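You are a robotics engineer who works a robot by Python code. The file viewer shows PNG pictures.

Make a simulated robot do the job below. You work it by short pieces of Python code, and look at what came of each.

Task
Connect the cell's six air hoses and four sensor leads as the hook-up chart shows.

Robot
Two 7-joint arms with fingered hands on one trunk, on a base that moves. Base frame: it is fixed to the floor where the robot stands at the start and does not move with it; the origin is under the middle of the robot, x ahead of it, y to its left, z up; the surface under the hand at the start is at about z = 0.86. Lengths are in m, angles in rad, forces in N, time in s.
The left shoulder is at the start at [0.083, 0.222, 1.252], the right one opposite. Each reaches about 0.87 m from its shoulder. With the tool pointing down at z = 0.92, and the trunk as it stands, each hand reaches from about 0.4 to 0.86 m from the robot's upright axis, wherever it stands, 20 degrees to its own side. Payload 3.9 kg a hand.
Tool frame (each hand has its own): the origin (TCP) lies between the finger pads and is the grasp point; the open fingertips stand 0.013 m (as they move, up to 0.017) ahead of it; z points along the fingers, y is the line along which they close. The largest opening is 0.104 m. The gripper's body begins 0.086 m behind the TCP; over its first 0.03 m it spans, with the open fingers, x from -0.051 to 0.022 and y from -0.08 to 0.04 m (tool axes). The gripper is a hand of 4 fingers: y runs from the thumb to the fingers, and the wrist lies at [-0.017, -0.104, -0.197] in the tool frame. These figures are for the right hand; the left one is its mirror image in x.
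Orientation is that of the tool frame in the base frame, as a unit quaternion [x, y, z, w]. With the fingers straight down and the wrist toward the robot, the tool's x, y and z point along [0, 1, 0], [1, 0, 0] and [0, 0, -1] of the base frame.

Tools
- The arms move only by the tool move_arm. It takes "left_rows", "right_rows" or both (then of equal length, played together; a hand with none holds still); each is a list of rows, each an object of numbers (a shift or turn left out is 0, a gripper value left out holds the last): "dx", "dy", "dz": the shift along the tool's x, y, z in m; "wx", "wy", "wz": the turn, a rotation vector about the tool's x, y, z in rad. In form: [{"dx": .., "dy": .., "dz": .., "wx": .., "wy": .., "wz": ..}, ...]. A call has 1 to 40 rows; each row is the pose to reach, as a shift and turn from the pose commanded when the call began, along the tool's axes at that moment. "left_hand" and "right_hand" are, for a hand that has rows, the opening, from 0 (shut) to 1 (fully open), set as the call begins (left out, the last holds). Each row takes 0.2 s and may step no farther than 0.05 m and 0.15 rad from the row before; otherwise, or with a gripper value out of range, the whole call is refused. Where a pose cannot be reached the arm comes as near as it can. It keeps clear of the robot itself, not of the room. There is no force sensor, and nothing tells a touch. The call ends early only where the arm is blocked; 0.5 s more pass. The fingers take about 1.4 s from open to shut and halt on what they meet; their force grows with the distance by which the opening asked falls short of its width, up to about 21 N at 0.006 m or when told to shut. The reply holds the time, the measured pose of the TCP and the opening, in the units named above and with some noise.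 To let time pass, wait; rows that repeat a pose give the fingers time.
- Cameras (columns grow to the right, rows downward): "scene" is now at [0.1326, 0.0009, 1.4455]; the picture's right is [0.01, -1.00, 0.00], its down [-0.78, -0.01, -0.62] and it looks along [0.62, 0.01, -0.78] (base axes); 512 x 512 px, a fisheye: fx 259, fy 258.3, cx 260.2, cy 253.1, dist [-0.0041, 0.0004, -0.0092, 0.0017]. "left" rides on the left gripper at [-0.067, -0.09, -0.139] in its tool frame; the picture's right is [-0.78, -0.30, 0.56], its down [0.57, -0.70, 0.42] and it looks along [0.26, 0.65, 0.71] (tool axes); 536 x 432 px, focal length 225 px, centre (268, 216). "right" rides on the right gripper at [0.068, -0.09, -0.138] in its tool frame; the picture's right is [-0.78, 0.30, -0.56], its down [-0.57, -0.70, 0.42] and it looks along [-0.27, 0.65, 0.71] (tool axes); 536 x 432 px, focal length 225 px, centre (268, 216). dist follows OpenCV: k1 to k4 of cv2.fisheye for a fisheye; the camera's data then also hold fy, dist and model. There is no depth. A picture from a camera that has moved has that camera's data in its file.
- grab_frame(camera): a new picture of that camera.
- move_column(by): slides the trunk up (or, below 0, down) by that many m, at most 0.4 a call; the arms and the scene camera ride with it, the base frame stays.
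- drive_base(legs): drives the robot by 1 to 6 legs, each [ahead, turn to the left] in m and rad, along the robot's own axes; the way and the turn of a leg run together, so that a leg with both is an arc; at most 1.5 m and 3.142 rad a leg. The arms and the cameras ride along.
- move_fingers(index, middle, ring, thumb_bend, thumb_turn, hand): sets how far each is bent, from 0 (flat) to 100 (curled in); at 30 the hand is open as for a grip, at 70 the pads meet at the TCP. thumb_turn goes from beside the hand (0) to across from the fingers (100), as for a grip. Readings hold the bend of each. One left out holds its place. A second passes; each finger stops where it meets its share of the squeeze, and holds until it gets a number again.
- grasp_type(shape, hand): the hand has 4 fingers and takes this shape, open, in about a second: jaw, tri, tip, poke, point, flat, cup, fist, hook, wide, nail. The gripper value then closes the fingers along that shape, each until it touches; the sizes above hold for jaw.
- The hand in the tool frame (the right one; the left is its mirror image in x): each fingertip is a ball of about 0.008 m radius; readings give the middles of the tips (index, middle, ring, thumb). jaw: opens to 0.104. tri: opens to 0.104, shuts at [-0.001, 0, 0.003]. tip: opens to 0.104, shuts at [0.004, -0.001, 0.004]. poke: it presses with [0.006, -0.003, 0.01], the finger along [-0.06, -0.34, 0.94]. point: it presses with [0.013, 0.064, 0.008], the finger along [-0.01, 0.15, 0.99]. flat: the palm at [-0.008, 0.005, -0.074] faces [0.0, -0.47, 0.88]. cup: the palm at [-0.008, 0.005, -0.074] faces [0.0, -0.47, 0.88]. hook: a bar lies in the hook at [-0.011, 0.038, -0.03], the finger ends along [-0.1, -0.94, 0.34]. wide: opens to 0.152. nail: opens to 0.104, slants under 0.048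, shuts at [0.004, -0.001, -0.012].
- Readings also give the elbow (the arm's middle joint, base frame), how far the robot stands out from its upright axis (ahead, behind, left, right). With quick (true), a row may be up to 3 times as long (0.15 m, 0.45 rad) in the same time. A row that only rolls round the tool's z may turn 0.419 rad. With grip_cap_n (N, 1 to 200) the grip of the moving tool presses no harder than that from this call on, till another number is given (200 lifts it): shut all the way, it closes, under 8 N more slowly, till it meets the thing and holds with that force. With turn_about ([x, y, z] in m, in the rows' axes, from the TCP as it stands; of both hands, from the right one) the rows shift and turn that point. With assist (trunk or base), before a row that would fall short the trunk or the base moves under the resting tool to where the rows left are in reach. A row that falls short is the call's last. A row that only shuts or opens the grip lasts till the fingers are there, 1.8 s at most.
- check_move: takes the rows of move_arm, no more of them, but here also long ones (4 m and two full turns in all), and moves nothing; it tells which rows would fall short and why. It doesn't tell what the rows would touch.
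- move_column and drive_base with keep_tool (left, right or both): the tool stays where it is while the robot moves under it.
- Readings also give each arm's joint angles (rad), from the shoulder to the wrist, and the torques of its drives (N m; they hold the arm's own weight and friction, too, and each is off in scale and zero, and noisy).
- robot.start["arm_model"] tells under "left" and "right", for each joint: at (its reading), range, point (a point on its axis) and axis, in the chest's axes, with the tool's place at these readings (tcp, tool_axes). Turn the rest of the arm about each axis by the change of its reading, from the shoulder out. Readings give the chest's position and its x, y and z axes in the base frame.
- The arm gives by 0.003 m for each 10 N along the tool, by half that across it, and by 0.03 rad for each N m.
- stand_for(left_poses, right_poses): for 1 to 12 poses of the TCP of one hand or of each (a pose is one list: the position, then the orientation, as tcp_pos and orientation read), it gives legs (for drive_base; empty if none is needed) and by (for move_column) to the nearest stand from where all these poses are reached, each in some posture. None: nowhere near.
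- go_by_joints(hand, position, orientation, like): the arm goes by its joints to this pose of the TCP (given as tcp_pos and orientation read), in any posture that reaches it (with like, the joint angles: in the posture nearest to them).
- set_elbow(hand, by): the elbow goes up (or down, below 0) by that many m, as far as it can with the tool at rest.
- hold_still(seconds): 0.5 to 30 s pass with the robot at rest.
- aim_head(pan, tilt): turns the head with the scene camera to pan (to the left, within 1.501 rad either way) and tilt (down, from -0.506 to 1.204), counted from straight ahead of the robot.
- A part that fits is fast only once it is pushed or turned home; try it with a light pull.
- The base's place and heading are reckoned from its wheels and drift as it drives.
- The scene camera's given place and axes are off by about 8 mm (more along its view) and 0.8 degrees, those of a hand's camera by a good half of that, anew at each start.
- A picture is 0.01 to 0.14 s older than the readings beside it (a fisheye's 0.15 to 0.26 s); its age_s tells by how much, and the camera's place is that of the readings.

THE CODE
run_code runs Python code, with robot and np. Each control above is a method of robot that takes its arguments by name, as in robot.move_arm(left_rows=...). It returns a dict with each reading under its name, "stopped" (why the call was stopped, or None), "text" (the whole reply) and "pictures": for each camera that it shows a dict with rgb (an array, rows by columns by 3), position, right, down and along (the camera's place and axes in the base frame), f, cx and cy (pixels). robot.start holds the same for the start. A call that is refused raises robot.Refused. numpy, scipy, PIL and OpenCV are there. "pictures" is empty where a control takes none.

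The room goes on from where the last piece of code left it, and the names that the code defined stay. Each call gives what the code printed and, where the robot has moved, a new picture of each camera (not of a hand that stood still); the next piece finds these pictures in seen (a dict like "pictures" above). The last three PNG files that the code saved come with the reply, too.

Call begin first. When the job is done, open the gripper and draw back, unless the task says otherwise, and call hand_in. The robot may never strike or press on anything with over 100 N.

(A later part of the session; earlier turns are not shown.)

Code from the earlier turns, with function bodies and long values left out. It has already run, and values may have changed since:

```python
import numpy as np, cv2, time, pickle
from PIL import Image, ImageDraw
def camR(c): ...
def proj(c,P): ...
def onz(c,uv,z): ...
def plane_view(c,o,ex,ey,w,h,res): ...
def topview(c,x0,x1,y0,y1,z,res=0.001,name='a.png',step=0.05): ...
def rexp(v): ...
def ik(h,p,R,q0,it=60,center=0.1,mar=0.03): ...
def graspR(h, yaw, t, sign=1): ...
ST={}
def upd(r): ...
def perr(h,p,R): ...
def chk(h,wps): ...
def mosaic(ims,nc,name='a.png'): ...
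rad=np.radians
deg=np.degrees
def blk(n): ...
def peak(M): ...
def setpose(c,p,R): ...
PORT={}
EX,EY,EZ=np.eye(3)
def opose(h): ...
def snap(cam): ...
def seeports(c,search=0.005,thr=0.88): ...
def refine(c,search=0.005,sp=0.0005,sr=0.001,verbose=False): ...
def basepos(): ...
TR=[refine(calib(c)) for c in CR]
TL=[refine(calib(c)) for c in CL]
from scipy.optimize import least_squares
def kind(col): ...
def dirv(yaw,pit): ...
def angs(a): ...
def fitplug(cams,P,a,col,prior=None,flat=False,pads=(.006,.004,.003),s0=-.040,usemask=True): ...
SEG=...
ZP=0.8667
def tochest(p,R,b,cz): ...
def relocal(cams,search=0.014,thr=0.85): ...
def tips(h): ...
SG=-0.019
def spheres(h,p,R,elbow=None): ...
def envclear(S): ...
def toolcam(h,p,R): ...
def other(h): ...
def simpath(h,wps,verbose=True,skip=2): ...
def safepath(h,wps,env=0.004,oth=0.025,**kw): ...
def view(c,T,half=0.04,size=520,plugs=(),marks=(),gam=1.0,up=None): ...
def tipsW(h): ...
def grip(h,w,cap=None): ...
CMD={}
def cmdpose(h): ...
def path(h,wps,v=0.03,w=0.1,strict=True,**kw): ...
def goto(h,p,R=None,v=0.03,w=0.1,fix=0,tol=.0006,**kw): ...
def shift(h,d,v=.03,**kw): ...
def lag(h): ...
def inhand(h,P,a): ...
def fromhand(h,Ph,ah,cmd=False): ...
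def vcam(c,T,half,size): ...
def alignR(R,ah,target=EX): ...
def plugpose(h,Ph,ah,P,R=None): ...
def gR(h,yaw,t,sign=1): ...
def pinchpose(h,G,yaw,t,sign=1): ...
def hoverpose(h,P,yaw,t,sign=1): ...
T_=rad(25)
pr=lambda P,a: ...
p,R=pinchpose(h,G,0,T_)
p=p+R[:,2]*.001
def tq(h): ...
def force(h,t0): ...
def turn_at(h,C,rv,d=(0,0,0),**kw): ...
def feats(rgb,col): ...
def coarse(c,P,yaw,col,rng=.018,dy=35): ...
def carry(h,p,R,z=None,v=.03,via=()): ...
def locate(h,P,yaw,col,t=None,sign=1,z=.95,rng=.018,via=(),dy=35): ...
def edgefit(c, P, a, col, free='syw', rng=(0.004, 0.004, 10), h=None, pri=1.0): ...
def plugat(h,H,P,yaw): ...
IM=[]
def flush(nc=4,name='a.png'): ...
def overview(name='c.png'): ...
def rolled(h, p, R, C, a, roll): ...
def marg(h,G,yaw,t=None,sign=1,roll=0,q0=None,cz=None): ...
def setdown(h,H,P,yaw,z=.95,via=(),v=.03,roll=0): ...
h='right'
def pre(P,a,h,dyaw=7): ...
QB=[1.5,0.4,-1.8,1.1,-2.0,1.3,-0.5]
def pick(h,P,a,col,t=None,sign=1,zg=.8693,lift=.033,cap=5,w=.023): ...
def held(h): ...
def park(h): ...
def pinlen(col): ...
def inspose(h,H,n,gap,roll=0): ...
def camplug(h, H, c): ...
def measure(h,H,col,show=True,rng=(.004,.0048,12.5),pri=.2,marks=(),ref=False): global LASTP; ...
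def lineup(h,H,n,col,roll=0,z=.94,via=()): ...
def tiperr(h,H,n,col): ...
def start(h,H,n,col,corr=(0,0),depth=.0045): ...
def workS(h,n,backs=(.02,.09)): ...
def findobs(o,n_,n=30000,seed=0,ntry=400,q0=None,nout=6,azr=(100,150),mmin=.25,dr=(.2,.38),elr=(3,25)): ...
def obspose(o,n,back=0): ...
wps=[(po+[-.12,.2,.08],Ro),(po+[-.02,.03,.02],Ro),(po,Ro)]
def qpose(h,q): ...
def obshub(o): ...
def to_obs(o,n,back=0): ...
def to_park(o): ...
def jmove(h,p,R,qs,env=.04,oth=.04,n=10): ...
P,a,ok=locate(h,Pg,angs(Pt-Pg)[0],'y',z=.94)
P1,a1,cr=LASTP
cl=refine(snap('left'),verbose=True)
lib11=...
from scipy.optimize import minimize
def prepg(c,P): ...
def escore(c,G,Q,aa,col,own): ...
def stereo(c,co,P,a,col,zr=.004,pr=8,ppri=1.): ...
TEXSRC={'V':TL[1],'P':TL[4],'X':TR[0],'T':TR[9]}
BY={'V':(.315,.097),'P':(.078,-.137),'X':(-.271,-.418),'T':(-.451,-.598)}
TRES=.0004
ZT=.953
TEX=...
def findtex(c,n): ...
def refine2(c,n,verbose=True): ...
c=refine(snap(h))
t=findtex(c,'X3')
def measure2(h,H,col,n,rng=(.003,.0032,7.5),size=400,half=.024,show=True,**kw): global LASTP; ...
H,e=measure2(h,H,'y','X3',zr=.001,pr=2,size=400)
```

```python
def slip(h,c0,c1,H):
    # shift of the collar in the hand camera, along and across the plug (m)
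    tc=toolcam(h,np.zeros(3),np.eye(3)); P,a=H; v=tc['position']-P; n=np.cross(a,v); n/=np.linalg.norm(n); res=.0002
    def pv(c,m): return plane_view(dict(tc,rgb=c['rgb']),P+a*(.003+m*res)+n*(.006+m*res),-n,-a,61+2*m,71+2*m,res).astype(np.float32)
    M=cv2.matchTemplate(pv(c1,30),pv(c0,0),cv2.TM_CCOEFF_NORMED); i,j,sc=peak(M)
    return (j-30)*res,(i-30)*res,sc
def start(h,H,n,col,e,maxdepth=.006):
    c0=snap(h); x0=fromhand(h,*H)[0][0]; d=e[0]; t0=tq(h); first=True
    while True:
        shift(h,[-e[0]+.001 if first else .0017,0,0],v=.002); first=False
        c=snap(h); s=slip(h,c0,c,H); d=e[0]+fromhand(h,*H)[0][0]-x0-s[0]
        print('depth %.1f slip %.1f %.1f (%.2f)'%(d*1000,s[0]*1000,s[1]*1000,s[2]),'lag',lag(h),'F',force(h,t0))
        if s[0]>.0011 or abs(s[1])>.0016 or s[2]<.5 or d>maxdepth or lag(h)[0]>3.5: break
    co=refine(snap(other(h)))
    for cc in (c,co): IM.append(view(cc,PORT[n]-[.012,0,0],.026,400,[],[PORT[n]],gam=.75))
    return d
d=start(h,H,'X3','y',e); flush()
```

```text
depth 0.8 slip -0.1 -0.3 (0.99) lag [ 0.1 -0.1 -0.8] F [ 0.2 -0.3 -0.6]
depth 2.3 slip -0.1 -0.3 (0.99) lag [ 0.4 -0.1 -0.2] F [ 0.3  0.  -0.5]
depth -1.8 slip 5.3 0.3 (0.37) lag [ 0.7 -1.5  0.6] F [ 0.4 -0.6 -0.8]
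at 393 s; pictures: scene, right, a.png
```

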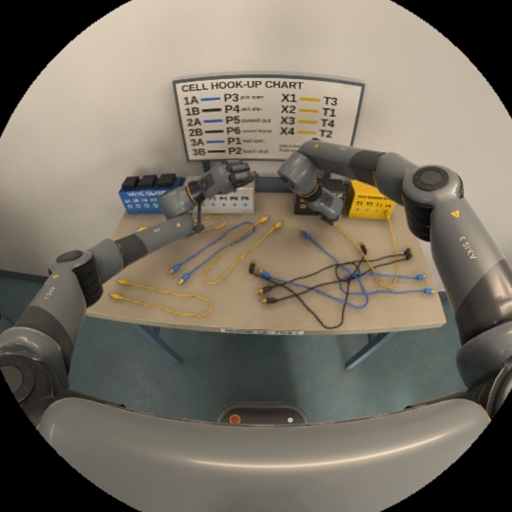

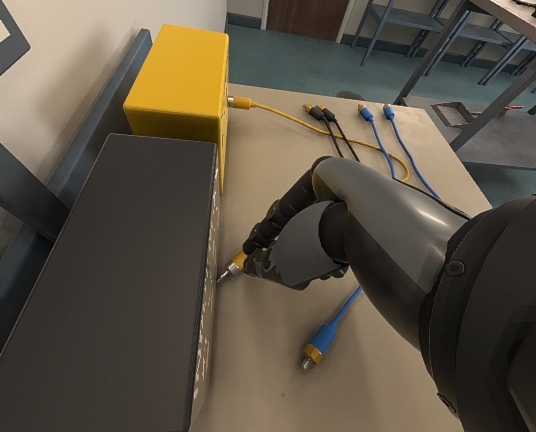

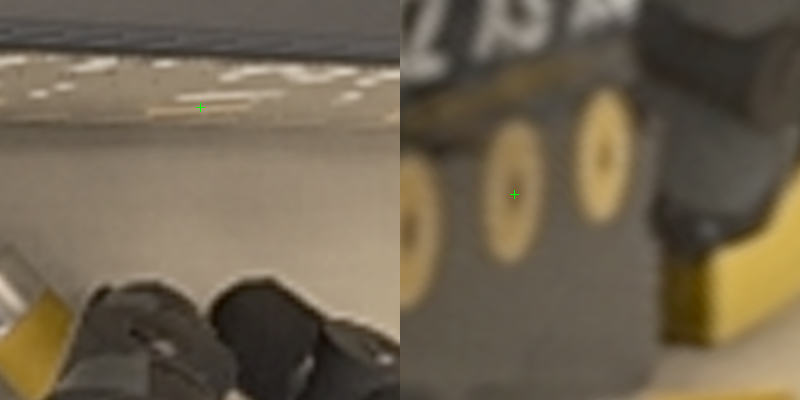

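```python
grip(h,.026); shift(h,[-.05,0,.04]); c=refine(snap(h))
IM.append(np.array(topview(c,-.12,.01,-.42,-.29,.8667,.000325,None,.02))); flush(1,'b.png')
def faceview(c,y0,y1,z0,z1,res=.0001,x=0):
    I=Image.fromarray(plane_view(c,[x,y1,z1],-EY,-EZ,int((y1-y0)/res),int((z1-z0)/res),res)); D=ImageDraw.Draw(I)
    for y in np.arange(np.ceil(y0/.005)*.005,y1,.005):
        D.text(((y1-y)/res-14,2),'%.3f'%y,fill=(255,0,0))
        for z in np.arange(np.ceil(z0/.005)*.005,z1,.005): X=(y1-y)/res;Y=(z1-z)/res; D.ellipse([X-1,Y-1,X+1,Y+1],fill=(255,0,0)); D.text((2,Y-5),'%.3f'%z,fill=(255,0,0))
    return I
mosaic([faceview(TR[9],-.62,-.58,.94,.98),faceview(TR[2],-.62,-.58,.94,.98),faceview(TR[1],-.62,-.58,.94,.98),faceview(TR[10],-.62,-.58,.94,.98),faceview(TR[3],-.29,-.25,.94,.98),faceview(TR[5],-.29,-.25,.94,.98),faceview(TL[6],-.29,-.25,.94,.98),faceview(TR[6],-.29,-.25,.94,.98),
 faceview(TR[6],-.16,-.12,.94,.98),faceview(TR[4],-.16,-.12,.94,.98),faceview(TL[1],.295,.335,.94,.98),faceview(TL[7],.295,.335,.94,.98)],4)
```

```text
at 398 s; pictures: scene, right, b.png, a.png
```

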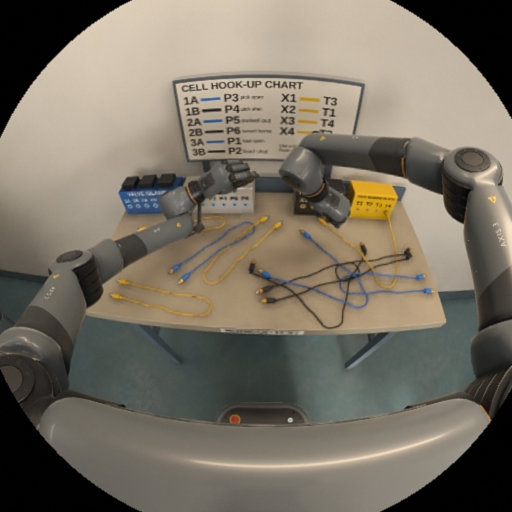

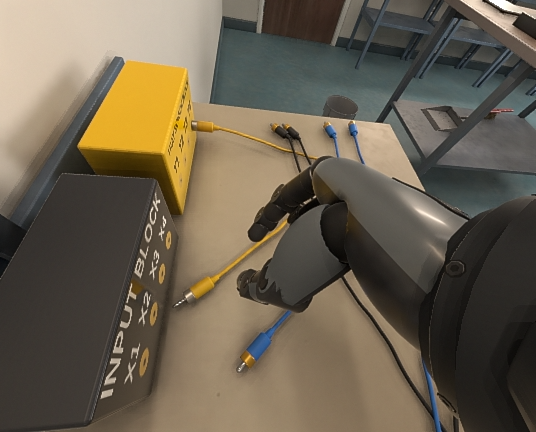

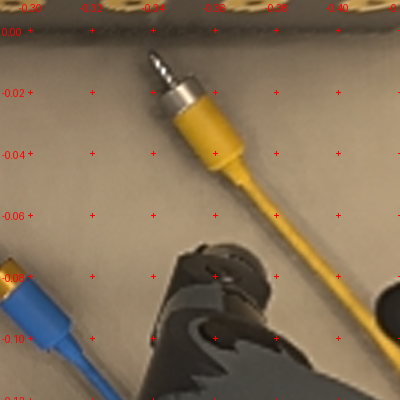

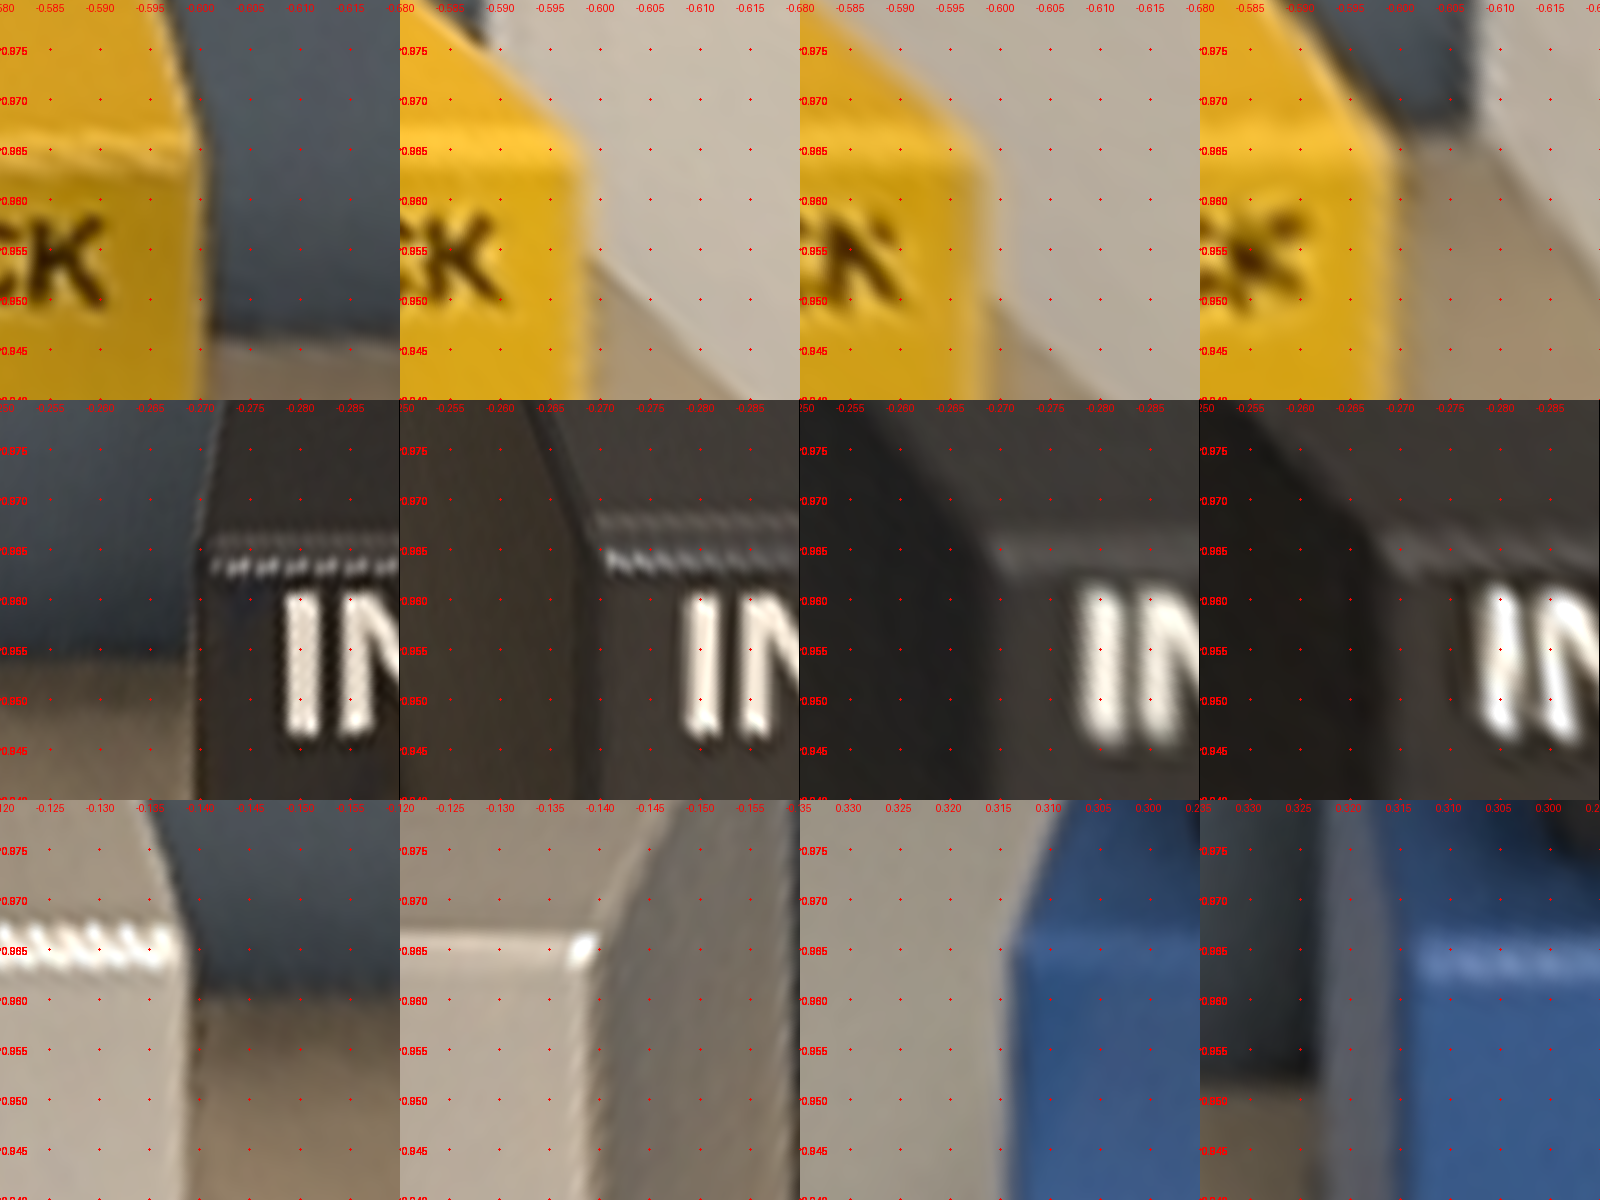

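```python
EDGE={'right':np.array([.014,-.6007,.965]),'left':np.array([.014,-.2687,.965])}
BM={'right':np.array([.0036,-.0015,.0036]),'left':np.array([-.0036,-.0015,.0036])}
def seatgeo(h,H,phi=rad(40),extra=.0005,E=None):
    s=1 if h=='right' else -1; E=EDGE[h] if E is None else E
    p,R=inspose(h,H,'X1',0); down=R.T@(-EZ); Hp=H[0]+H[1]*((BM[h]-H[0])@H[1]); off=(Hp-BM[h])@down
    K=Hp-down*(off+extra); R=rexp(EX*phi*s)@R; d=-(R@down)
    return E+d*.0069-R@K,R,d,off,(H[0]-down*(off+extra),H[1])
P,a,ok=locate(h,[-.018,-.346],rad(30),'y',z=.94); assert ok
H=pick(h,P,a,'y',zg=.869); assert held(h)
shift(h,[-.03,0,.01])
p,R,d,off,H2=seatgeo(h,H); print(off,d)
wps=[(p+[-.08,0,0]+d*.03,R),(p+d*.025,R),(p,R)]
simpath(h,wps); print(chk(h,wps)); print(envclear(spheres(h,p,R)).round(3)); flush()
```

```text
located [-0.0179 -0.3464] yaw 36.3 coarse 0.031 fit 0.077 moved 0.9 mm
down [ 0.2  1.1 -2.1] closed 0.0081 up 0.0 0.0147
edge ds -3.2 dy -6.7 dyaw 22.0 score 0.39
H (array([ 0.0157, -0.006 ,  0.0137]), array([ 0.6965, -0.6035,  0.3883]))
Traceback (most recent call last):
  File "code75", line 9, in <module>
    H=pick(h,P,a,'y',zg=.869); assert held(h)
                                      ~~~~^^^
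AssertionError
at 407 s; pictures: scene, right
```

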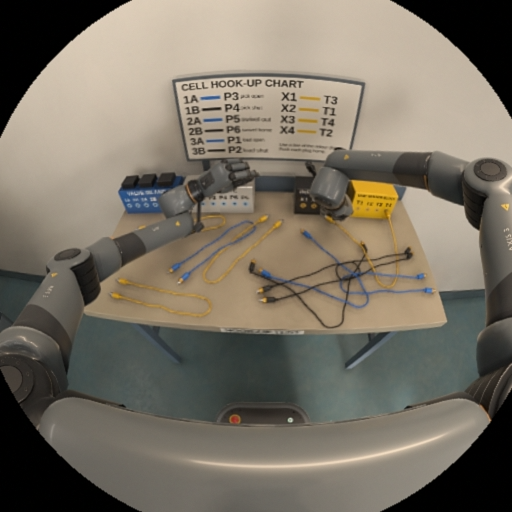

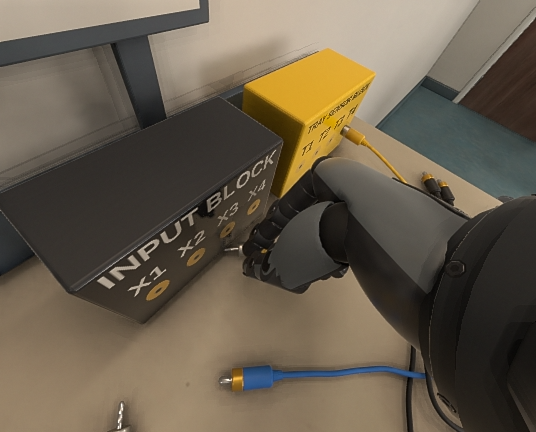

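```python
SKEW=rad(10); PSI=rad(8)
def gR(h,yaw,t,sign=1):
    s=1 if h=='right' else -1
    return graspR(h,yaw-s*PSI,t,sign)@rexp([0,0,SKEW*s])
grip(h,.026); shift(h,[-.02,0,.02]); IM.clear()
P,a,ok=locate(h,P,angs(a)[0],'y',z=None); assert ok
H=pick(h,P,a,'y',zg=.8692); print(held(h))
flush()
```

```text
located [-0.01   -0.3677] yaw 47.0 coarse 0.063 fit 0.095 moved 1.6 mm
sim right: env -0.000 other 0.115 jmar 0.65 err 0.0000 [ 1.54  0.85 -1.89  1.26 -2.05  0.91 -0.83]
every row is in reach
Traceback (most recent call last):
  File "code76", line 7, in <module>
    H=pick(h,P,a,'y',zg=.8692); print(held(h))
  File "code60", line 10, in pick
    safepath(h,[(p+[0,0,.025],R)]); goto(h,p+[0,0,.006],R,v=.008); e=perr(h,p+[0,0,.006],R)[0]; e[2]=0
    ~~~~~~~~^^^^^^^^^^^^^^^^^^^^^^
  File "code30", line 11, in safepath
    simpath(h,wps); print(t); raise Stop('path refused')
                              ^^^^^^^^^^^^^^^^^^^^^^^^^^
Stop: path refused
at 411 s; pictures: scene, right
```

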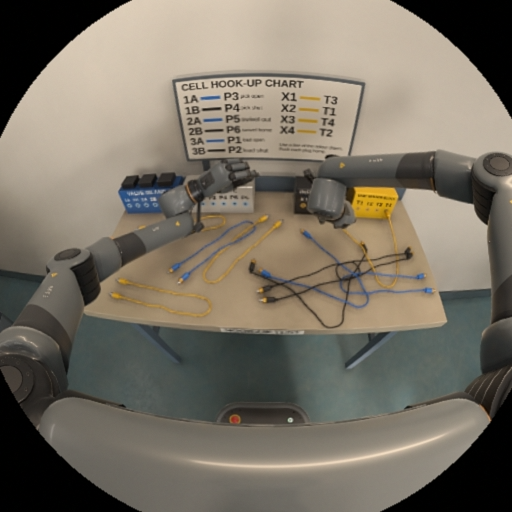

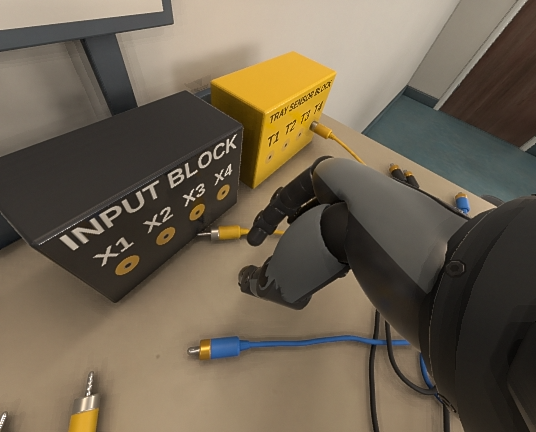

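```python
G=P+a*(-.023); G[2]=.8703
p,R=pinchpose(h,G,rad(24),T_); print(envclear(spheres(h,p,R)).round(3))
safepath(h,[(p+[-.004,0,.025],R)],env=.003); goto(h,p,R,v=.005); print(lag(h))
grip(h,0,cap=4); print(ST['right_gripper_width'],tips(h))
IM.append(view(snap(h),G,.04,400))
shift(h,[-.05,0,.001],v=.006); print(held(h),tips(h)); IM.append(view(snap(h),G-[.05,0,0],.04,400))
grip(h,.026); shift(h,[0,0,.03],v=.015)
P,a,ok=locate(h,P-[.05,0,0],rad(30),'y',z=None,rng=.025); print(ok); flush()
```

```text
[0.003 0.006 0.016 0.023 0.03  0.048 0.019 0.027 0.022 0.029 0.039 0.046 0.054 0.078 0.103 0.059]
[-0.6  0.9  0.8]
0.0123 (array([0.0076, 0.0119, 0.0045]), array([-0.0008, -0.0144,  0.002 ]))
True (array([0.0076, 0.0108, 0.0044]), array([-0.0008, -0.0131,  0.0025]))
located [-0.0591 -0.3646] yaw 51.1 coarse 0.037 fit 0.095 moved 0.9 mm
True
at 421 s; pictures: scene, right, a.png
```

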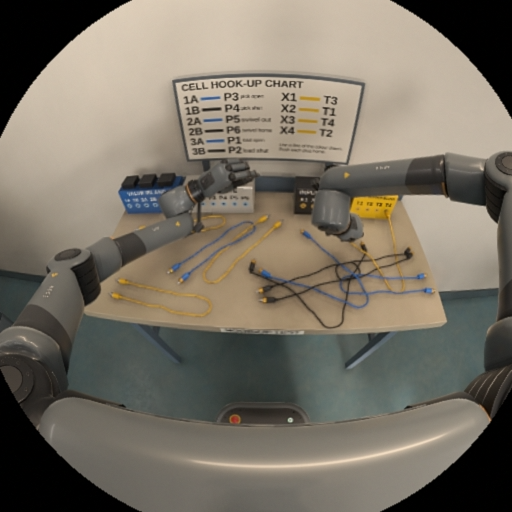

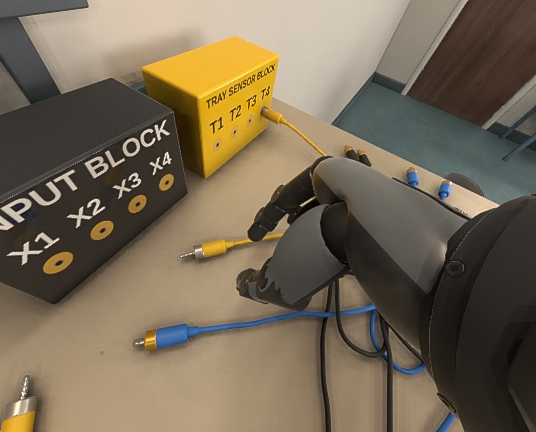

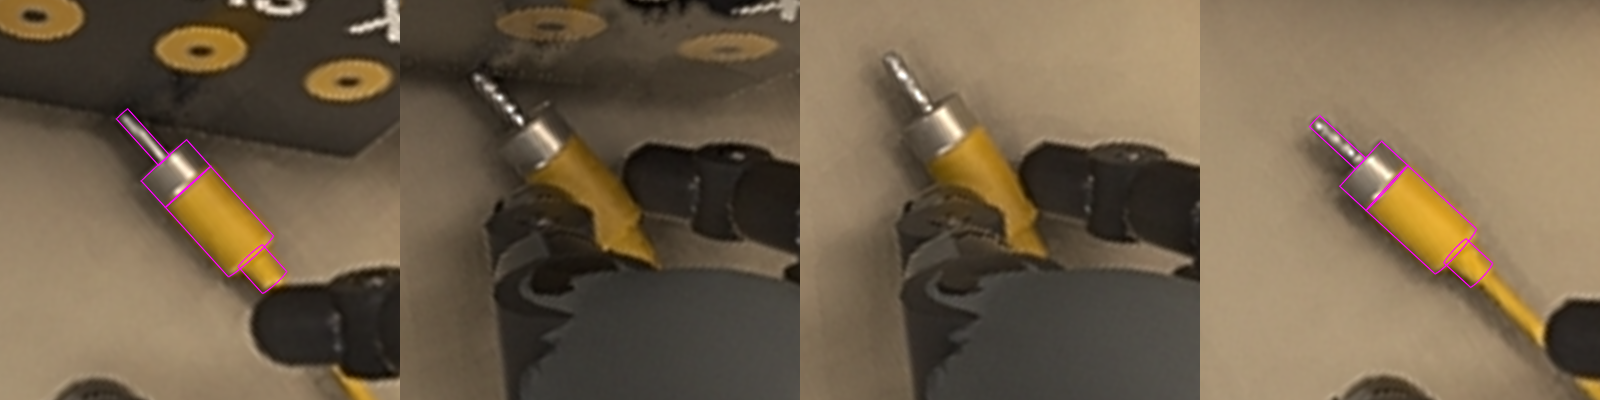

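```python
H=pick(h,P,a,'y',zg=.8692); assert held(h)
p,R,d,off,H2=seatgeo(h,H); print(off,d)
p0,R0=cmdpose(h)
wps=[(np.r_[-.09,p0[1],.96],R0),(p+[-.09,0,0]+d*.03,R),(p+d*.025,R),(p+d*(off+.004),R)]
simpath(h,wps); print(envclear(spheres(h,p,R)).round(3))
safepath(h,wps[:3]); print(held(h)); H=measure(h,H,'y',rng=(.003,.0032,7.5)); print(H)
p,R,d,off,H2=seatgeo(h,H); goto(h,p+d*(off+.004),R,v=.006); print(off,lag(h),ST['right_joint angles'])
cl=snap('left'); cr=snap(h); P1,a1=fromhand(h,*H)
E=EDGE[h]; IM+=[view(cr,E,.04,400,[(P1,a1,'y')],[E,E+[.03,0,0]]),view(cl,E,.04,400,[(P1,a1,'y')],[E])]; flush()
```

```text
down [ 0.8 -0.8 -0.7] closed 0.0096 up 0.0095 0.025
edge ds -0.3 dy -0.7 dyaw 6.8 score 0.54
H (array([ 0.0172, -0.0067,  0.0154]), array([ 0.8186, -0.4057,  0.4066]))
0.004736334001814165 [ 0.     -0.6428  0.766 ]
sim right: env 0.017 other 0.152 jmar 0.03 err 0.0735 [ 1.37  0.78 -2.13  0.12 -0.61  1.36 -1.38]
[0.009 0.007 0.031 0.053 0.073 0.07  0.035 0.027 0.034 0.056 0.067 0.064 0.078 0.078 0.073 0.017]
sim right: env 0.017 other 0.152 jmar 0.03 err 0.0735 [ 1.34  0.7  -1.77  0.06 -0.95  1.45 -1.46]
right hand would fall short: row 5 (row 5: joint 4 at its end (1 is at the shoulder); short by 0.01 m and 0.0 rad; another posture of the arm reaches the last pose; with assist the robot looks for a place from which the rows are in reach)
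Traceback (most recent call last):
  File "code78", line 6, in <module>
    safepath(h,wps[:3]); print(held(h)); H=measure(h,H,'y',rng=(.003,.0032,7.5)); print(H)
    ~~~~~~~~^^^^^^^^^^^
  File "code30", line 11, in safepath
    simpath(h,wps); print(t); raise Stop('path refused')
                              ^^^^^^^^^^^^^^^^^^^^^^^^^^
Stop: path refused
at 428 s; pictures: scene, right
```

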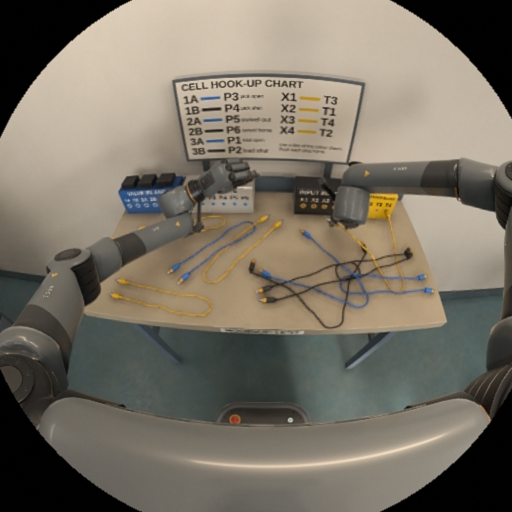

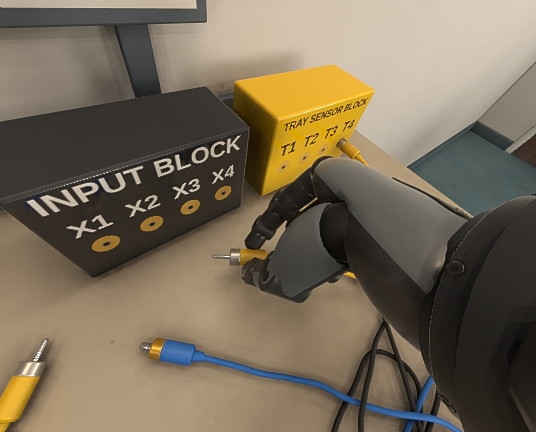

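```python
def mpose(h,p,R,b=None,cz=None,q0=QB):
    q,e,m=ik(h,*tochest(p,R,basepos() if b is None else b,ST['chest position'][2] if cz is None else cz),q0)
    return '%.2f(q4 %.1f)'%(m,q[3]) if e<1e-3 else '-'
bp=np.array(basepos())
for dx in (0,.03,.06):
  for cz in (1.19,1.234):
    print(dx,cz,[(nm,ph,mpose(h,*seatgeo(h,H,rad(ph),E=np.array([.014,y,.965]))[:2],b=bp+[dx,0,0],cz=cz)) for nm,y,ph in [('Tr',-.6007,30),('Tr',-.6007,40),('Pr',-.1395,30),('Pr',-.1395,45),('Xl',-.2687,-30),('Tl',-.4487,-30)]])
```

```text
0 1.19 [('Tr', 30, '0.33(q4 0.4)'), ('Tr', 40, '-'), ('Pr', 30, '-'), ('Pr', 45, '-'), ('Xl', -30, '-'), ('Tl', -30, '-')]
0 1.234 [('Tr', 30, '0.28(q4 0.3)'), ('Tr', 40, '-'), ('Pr', 30, '-'), ('Pr', 45, '-'), ('Xl', -30, '-'), ('Tl', -30, '-')]
0.03 1.19 [('Tr', 30, '0.64(q4 0.7)'), ('Tr', 40, '0.56(q4 0.6)'), ('Pr', 30, '-'), ('Pr', 45, '0.50(q4 0.5)'), ('Xl', -30, '-'), ('Tl', -30, '0.23(q4 0.6)')]
0.03 1.234 [('Tr', 30, '0.66(q4 0.7)'), ('Tr', 40, '0.53(q4 0.6)'), ('Pr', 30, '-'), ('Pr', 45, '0.45(q4 0.5)'), ('Xl', -30, '-'), ('Tl', -30, '0.27(q4 0.4)')]
0.06 1.19 [('Tr', 30, '0.65(q4 0.9)'), ('Tr', 40, '0.65(q4 0.9)'), ('Pr', 30, '0.51(q4 0.6)'), ('Pr', 45, '0.68(q4 0.8)'), ('Xl', -30, '-'), ('Tl', -30, '0.21(q4 0.8)')]
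0.06 1.234 [('Tr', 30, '0.72(q4 0.9)'), ('Tr', 40, '0.72(q4 0.8)'), ('Pr', 30, '0.49(q4 0.5)'), ('Pr', 45, '0.73(q4 0.8)'), ('Xl', -30, '-'), ('Tl', -30, '0.24(q4 0.7)')]
at 428 s; pictures: none, as the robot has not moved
```

```python
r=upd(robot.drive_base(legs=[[0.05,0]],keep_tool='both')); print(r['stopped'],basepos(),lag('left'),lag('right'),held(h))
relocal([snap('right'),snap('left')],search=.008); print(basepos())
p,R,d,off,H2=seatgeo(h,H); p0,R0=cmdpose(h)
wps=[(np.r_[-.09,p0[1],.96],R0),(p+[-.09,0,0]+d*.03,R),(p+d*.025,R),(p+d*(off+.004),R)]
safepath(h,wps[:3]); print(held(h)); H=measure(h,H,'y',rng=(.003,.0032,7.5)); print(H)
p,R,d,off,H2=seatgeo(h,H); goto(h,p+d*(off+.004),R,v=.006); print(off,lag(h),ST['right_joint angles'])
cl=snap('left'); cr=snap(h); P1,a1=fromhand(h,*H)
E=EDGE[h]; IM+=[view(cr,E,.04,400,[(P1,a1,'y')],[E,E+[.03,0,0]])]; flush()
```

```text
None (np.float64(-0.6860394798942836), np.float64(-0.19351409541444148), np.float64(0.023693641455224467)) [ 3.6 -2.5  0.4] [2.6 0.8 0.2] True
[['X1', 'X2', 'X3', 'X4', 'T1', 'T2', 'T3'], ['X1', 'X2', 'X3']] [-1.1  0.4  0.3] cost 3.4
[['X1', 'X2', 'X3', 'X4', 'T1', 'T2', 'T3'], ['X1', 'X2', 'X3']] [ 0.  0. -0.] cost 3.4
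(np.float64(-0.6849462790681359), np.float64(-0.1937250617826219), np.float64(0.023416607663842667))
True
edge ds 0.4 dy 1.7 dyaw -6.1 score 0.49
(array([ 0.0176, -0.0066,  0.0154]), array([ 0.8749, -0.3336,  0.3511]))
0.0057627600970655765 [ 3.2  1.7 -1.1] [1.428, 1.147, -1.883, 0.717, -0.941, 1.222, -1.316]
at 436 s; pictures: scene, right, a.png
```

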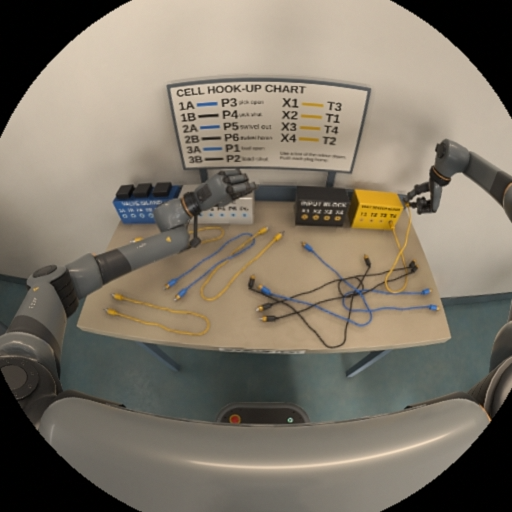

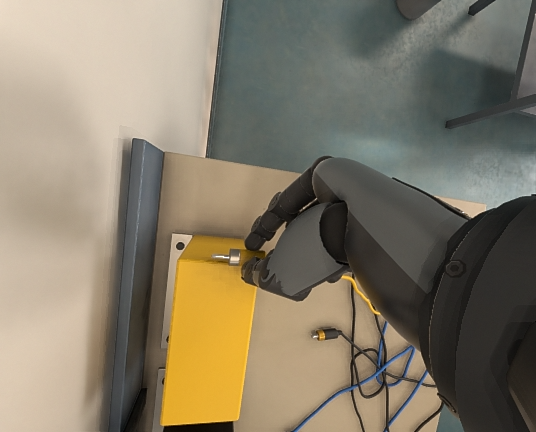

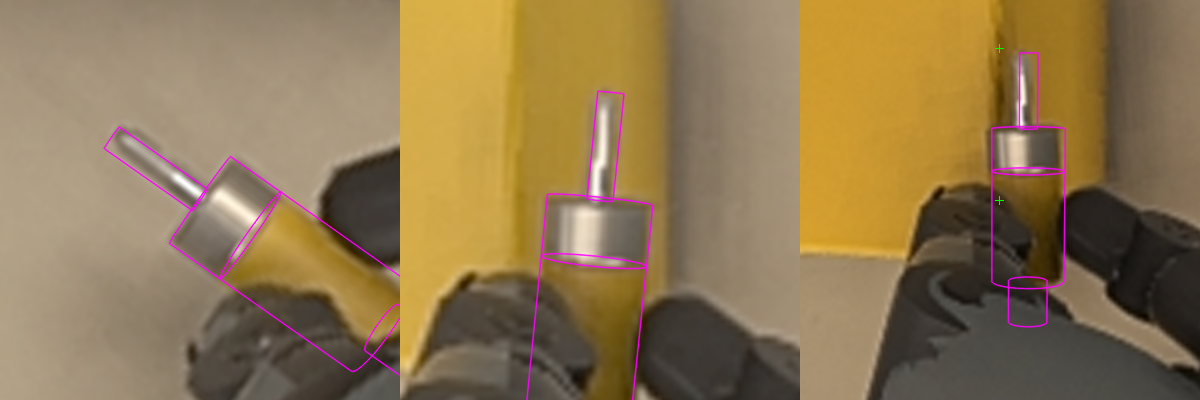

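```python
H=(np.array([.0172,-.0067,.0154]),np.array([.8186,-.4057,.4066]))
for hh in ('left','right'): CMD[hh]=opose(hh)
def seat(h,H,col,phi=rad(40),extra=.0005):
    p,R,d,off,H2=seatgeo(h,H,phi,extra)
    goto(h,p+d*(off+.004),R,v=.006); e=perr(h,p+d*(off+.004),R)[0]
    goto(h,cmdpose(h)[0]+.8*e-d*.003,R,v=.002); t0=tq(h)
    grip(h,0,cap=3); print('off %.1f'%(off*1000),tips(h))
    for i in range(5):
        e=perr(h,p,R)[0]; rem=-e@d
        if rem<.0005 or -lag(h)@d>4.5: break
        shift(h,-d*min(rem+.0005,.003)+.5*(e-d*(e@d)),v=.0015); print('  err',(perr(h,p,R)[0]*1000).round(1),'lag',lag(h),'F',force(h,t0),ST[h+'_gripper_width'])
    E=EDGE[h]; IM.append(view(snap(h),E+[.008,0,0],.03,400,[fromhand(h,*H2)+(col,)],[E]))
    grip(h,0,cap=200); print('firm',ST[h+'_gripper_width'],tips(h))
    shift(h,d*.02,v=.006); print('off edge',ST[h+'_gripper_width'],tips(h))
    IM.append(view(snap(h),fromhand(h,*H2)[0],.03,400,[fromhand(h,*H2)+(col,)]))
    return H2
H=seat(h,H,'y'); flush()
```

```text
off 4.7 (array([0.0078, 0.0098, 0.0045]), array([ 0.0013, -0.0126,  0.0039]))
  err [-1.4  3.9 -4.3] lag [-1.2  1.7 -2.1] F [ 0.3  1.2 -3.7] 0.0088
  err [ 1.2  2.9 -3.8] lag [ 0.7  2.7 -3.8] F [ 0.1  2.4 -6.3] 0.0075
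firm 0.0079 (array([0.007 , 0.0079, 0.0028]), array([-0.0034, -0.0131,  0.003 ]))
off edge 0.0067 (array([0.007 , 0.0079, 0.0028]), array([-0.0038, -0.0112,  0.0015]))
at 444 s; pictures: scene, right, a.png
```

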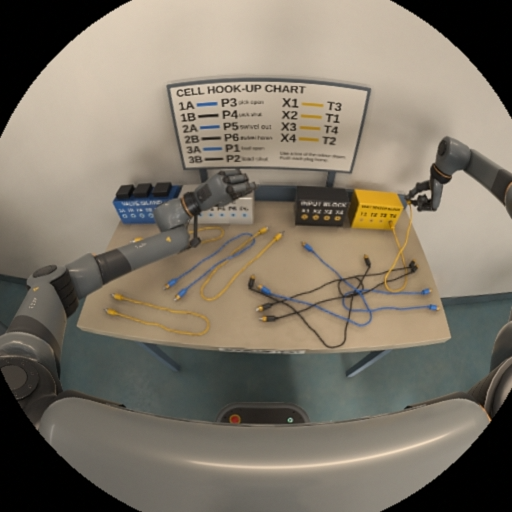

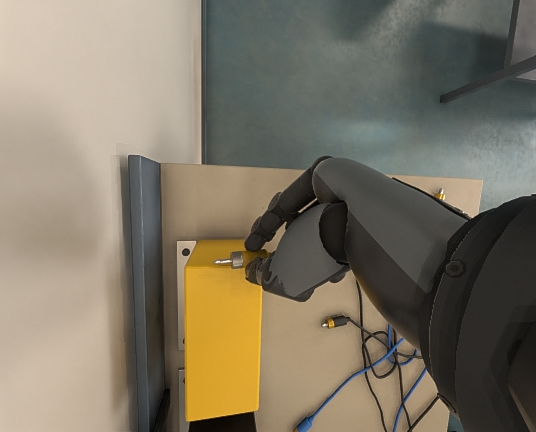

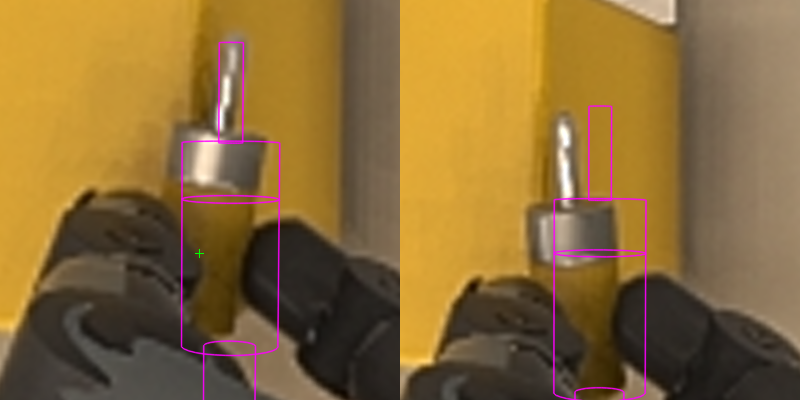

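```python
grip(h,0,cap=5)
H0=(np.array([.0172,-.0067,.0154]),np.array([.8186,-.4057,.4066]))
p0,R0=cmdpose(h); p,R=inspose(h,H0,'X3',.014+.05)
safepath(h,[(p0+[-.1,0,.01],R0),(np.r_[-.1,-.5,.96],R),(p+[-.01,0,.01],R),(p,R)]); print(held(h),tips(h))
H,e=measure2(h,H0,'y','X3',rng=(.004,.0048,12.5),zr=.006,pr=12,ppri=.3,size=600); print(H,seatgeo(h,H)[3]); flush()
```

```text
False (array([0.0064, 0.0031, 0.0042]), array([-0.0017, -0.0062,  0.0017]))
ref 4 None [ 0.4  1.4 -0.6  1.6 -0.1 -1.1] | edge ds -4.0 dy 7.3 dyaw -2.1 score 0.28
stereo dz 3.4 dpitch -5.0  scores 0.34 0.27
   tip-port mm [-53.6   7.2   1.6] angles [-5.5 -4.7] lag [-0.2  1.  -0.6]
(array([ 0.0117, -0.0122,  0.0104]), array([ 0.8145, -0.3125,  0.4888])) 0.001000170939732208
at 449 s; pictures: scene, right, a.png
```

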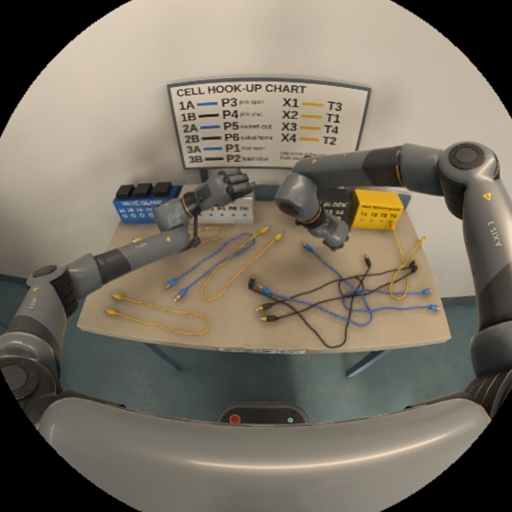

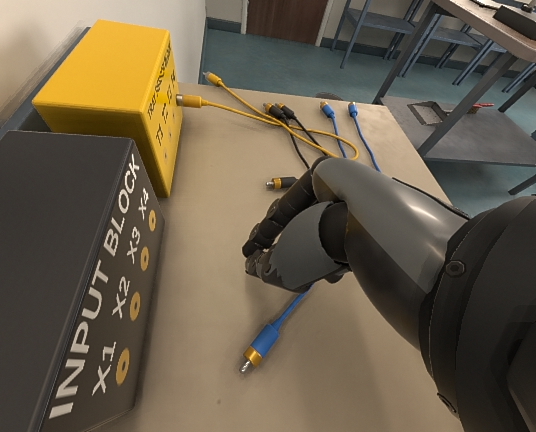

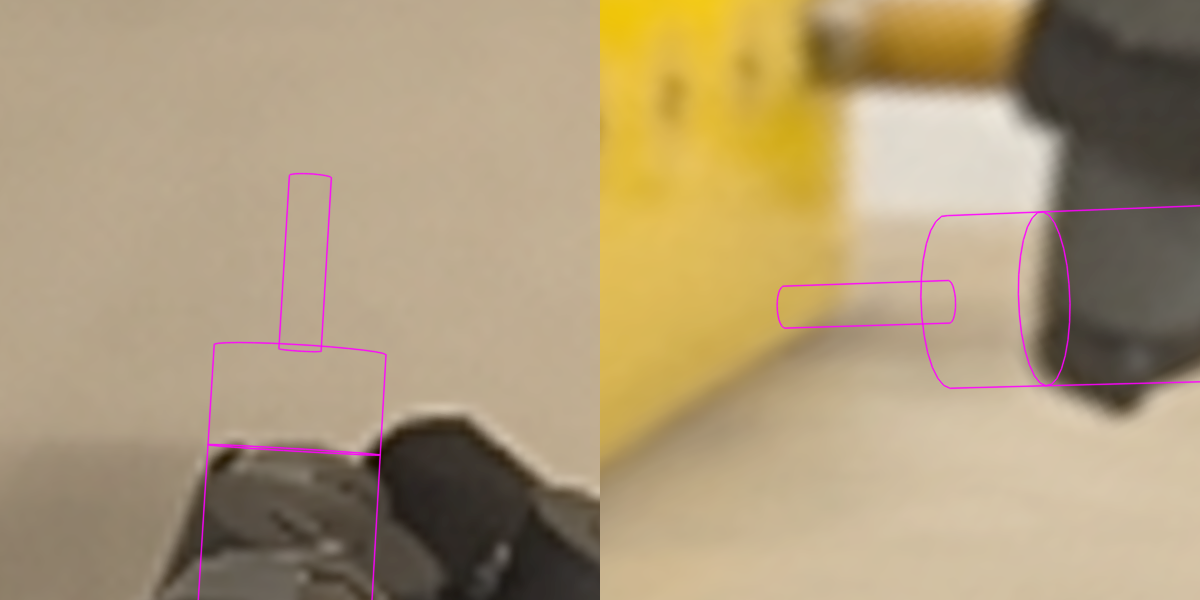

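```python
c=LASTP[2]; Pg=onz(c,(207,76),ZP); Pr=onz(c,(222,84),ZP); print(Pg,deg(angs(Pg-Pr)))
grip(h,.026)
P,a,ok=locate(h,Pg,angs(Pg-Pr)[0],'y',z=.97,rng=.025); print(ok); flush()
```

```text
[-0.0301 -0.7107  0.8667] [-38.7423   0.    ]
located [-0.0305 -0.7154] yaw -48.4 coarse 0.029 fit 0.105 moved 1.4 mm
True
at 454 s; pictures: scene, right, a.png
```

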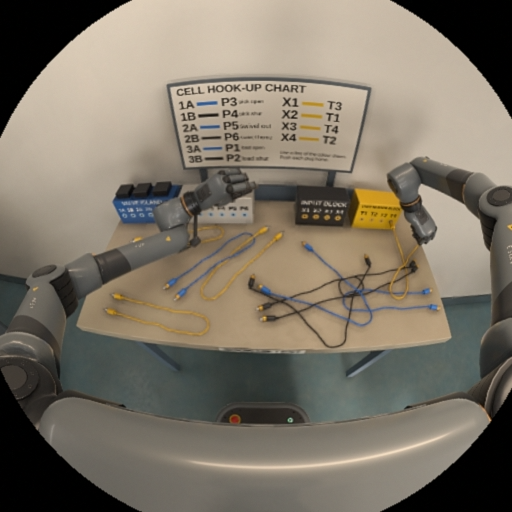

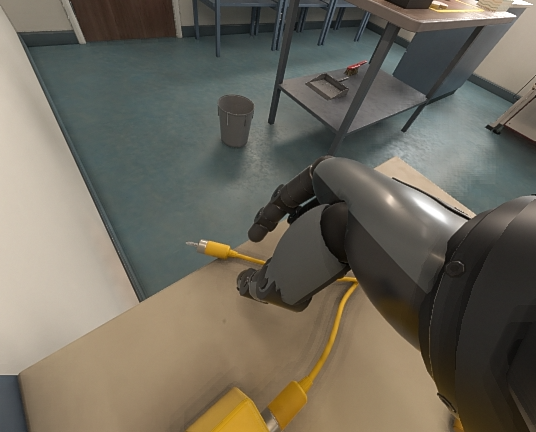

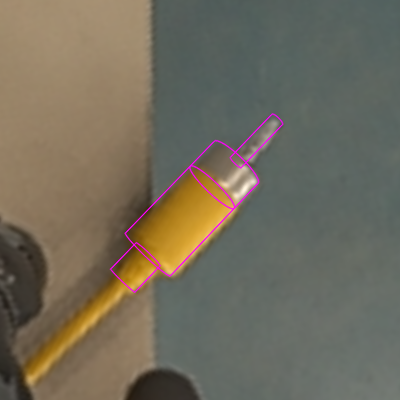

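```python
c1=snap(h)
safepath(h,[(cmdpose(h)[0]+[0,0,.02],cmdpose(h)[1]),pinchpose(h,[-.10,-.76,.93],rad(35),T_)]); c2=snap(h)
P2,a2,e=fitplug([c1,c2],P,a,'y',pads=(.008,.005,.003)); print(P2,deg(angs(a2)),e)
IM+=[view(c,P2-a2*.012,.04,500,[(P2,a2,'y')]) for c in (c1,c2)]; flush()
```

```text
[-0.0312 -0.716   0.8652] [-49.2117  -1.5954] 0.10452913328638191
at 457 s; pictures: scene, right, a.png
```

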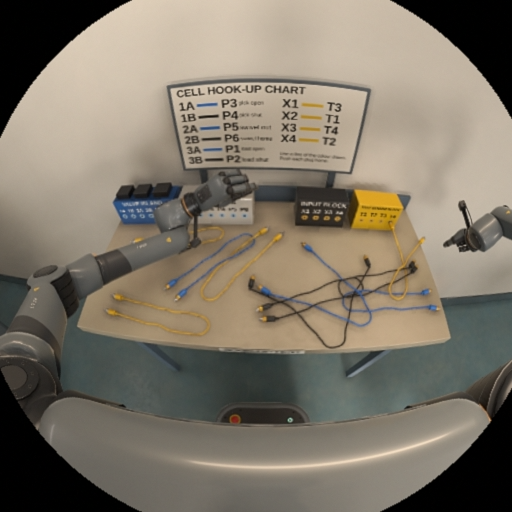

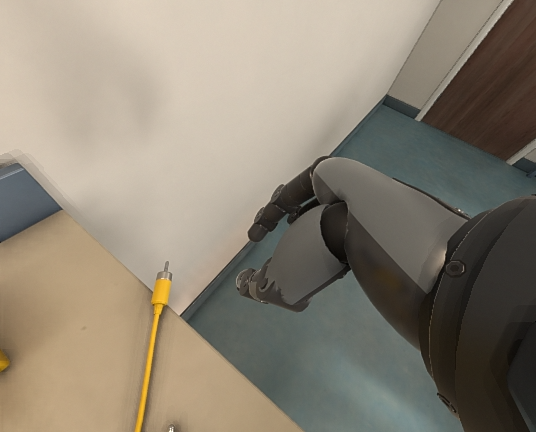

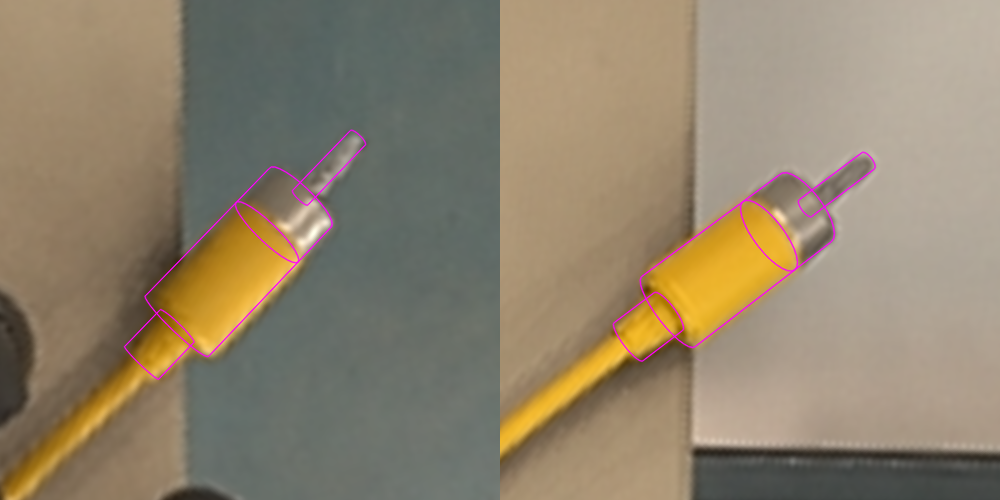

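```python
def deeppose(h,P,a,roll,beyond=.0007,sg=None):
    G=P+(SG if sg is None else sg)*a; R=gR(h,angs(a)[0],T_); down=R.T@(-EZ); s=1 if h=='right' else -1
    R=rexp(dirv(angs(a)[0],0)*roll*s)@R; d=-(R@down)
    return G-d*beyond-R@BM[h],R,d
p,R,d=deeppose(h,P2,a2,rad(28)); grip(h,.024)
safepath(h,[(cmdpose(h)[0]+[0,0,.02],cmdpose(h)[1]),(p+d*.04,R)]); goto(h,p+d*.008,R,v=.008); e=perr(h,p+d*.008,R)[0]
goto(h,p+.7*e,R,v=.003); print((perr(h,p,R)[0]*1000).round(1))
grip(h,0,cap=10); print(ST['right_gripper_width'],tips(h)); H=inhand(h,P2,a2)
shift(h,[-.01,.012,.03],v=.008); print(held(h),tips(h))
IM.append(view(snap(h),fromhand(h,*H)[0],.03,400,[fromhand(h,*H)+('y',)]))
assert held(h)
p0,R0=cmdpose(h); p,R=inspose(h,H,'X3',.014+.05)
safepath(h,[(np.r_[-.09,-.68,.95],R0),(np.r_[-.1,-.5,.96],R),(p+[-.01,0,.01],R),(p,R)]); print(held(h),tips(h))
H,e=measure2(h,H,'y','X3',rng=(.004,.0048,12.5),zr=.005,pr=10,ppri=.5,size=400); print(H,seatgeo(h,H)[3]); flush()
```

```text
[ 0.6 -0.6 -0.1]
0.0101 (array([0.0076, 0.0096, 0.004 ]), array([-0.0014, -0.0144,  0.003 ]))
True (array([0.0076, 0.0096, 0.004 ]), array([-0.0014, -0.0144,  0.003 ]))
True (array([0.0076, 0.0096, 0.004 ]), array([-0.0011, -0.0138,  0.0017]))
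ref 5 None [-0.8  0.7 -0.2 -0.   0.6  0.6] | edge ds 2.3 dy 0.6 dyaw 9.7 score 0.56
stereo dz -1.8 dpitch -15.4  scores 0.65 0.53
   tip-port mm [-48.7   2.3  -8. ] angles [  3. -15.] lag [-1.8  1.7  0.6]
(array([ 0.0196, -0.0086,  0.0151]), array([ 0.6987, -0.2982,  0.6503])) -0.002562367834327665
at 472 s; pictures: scene, right, a.png
```

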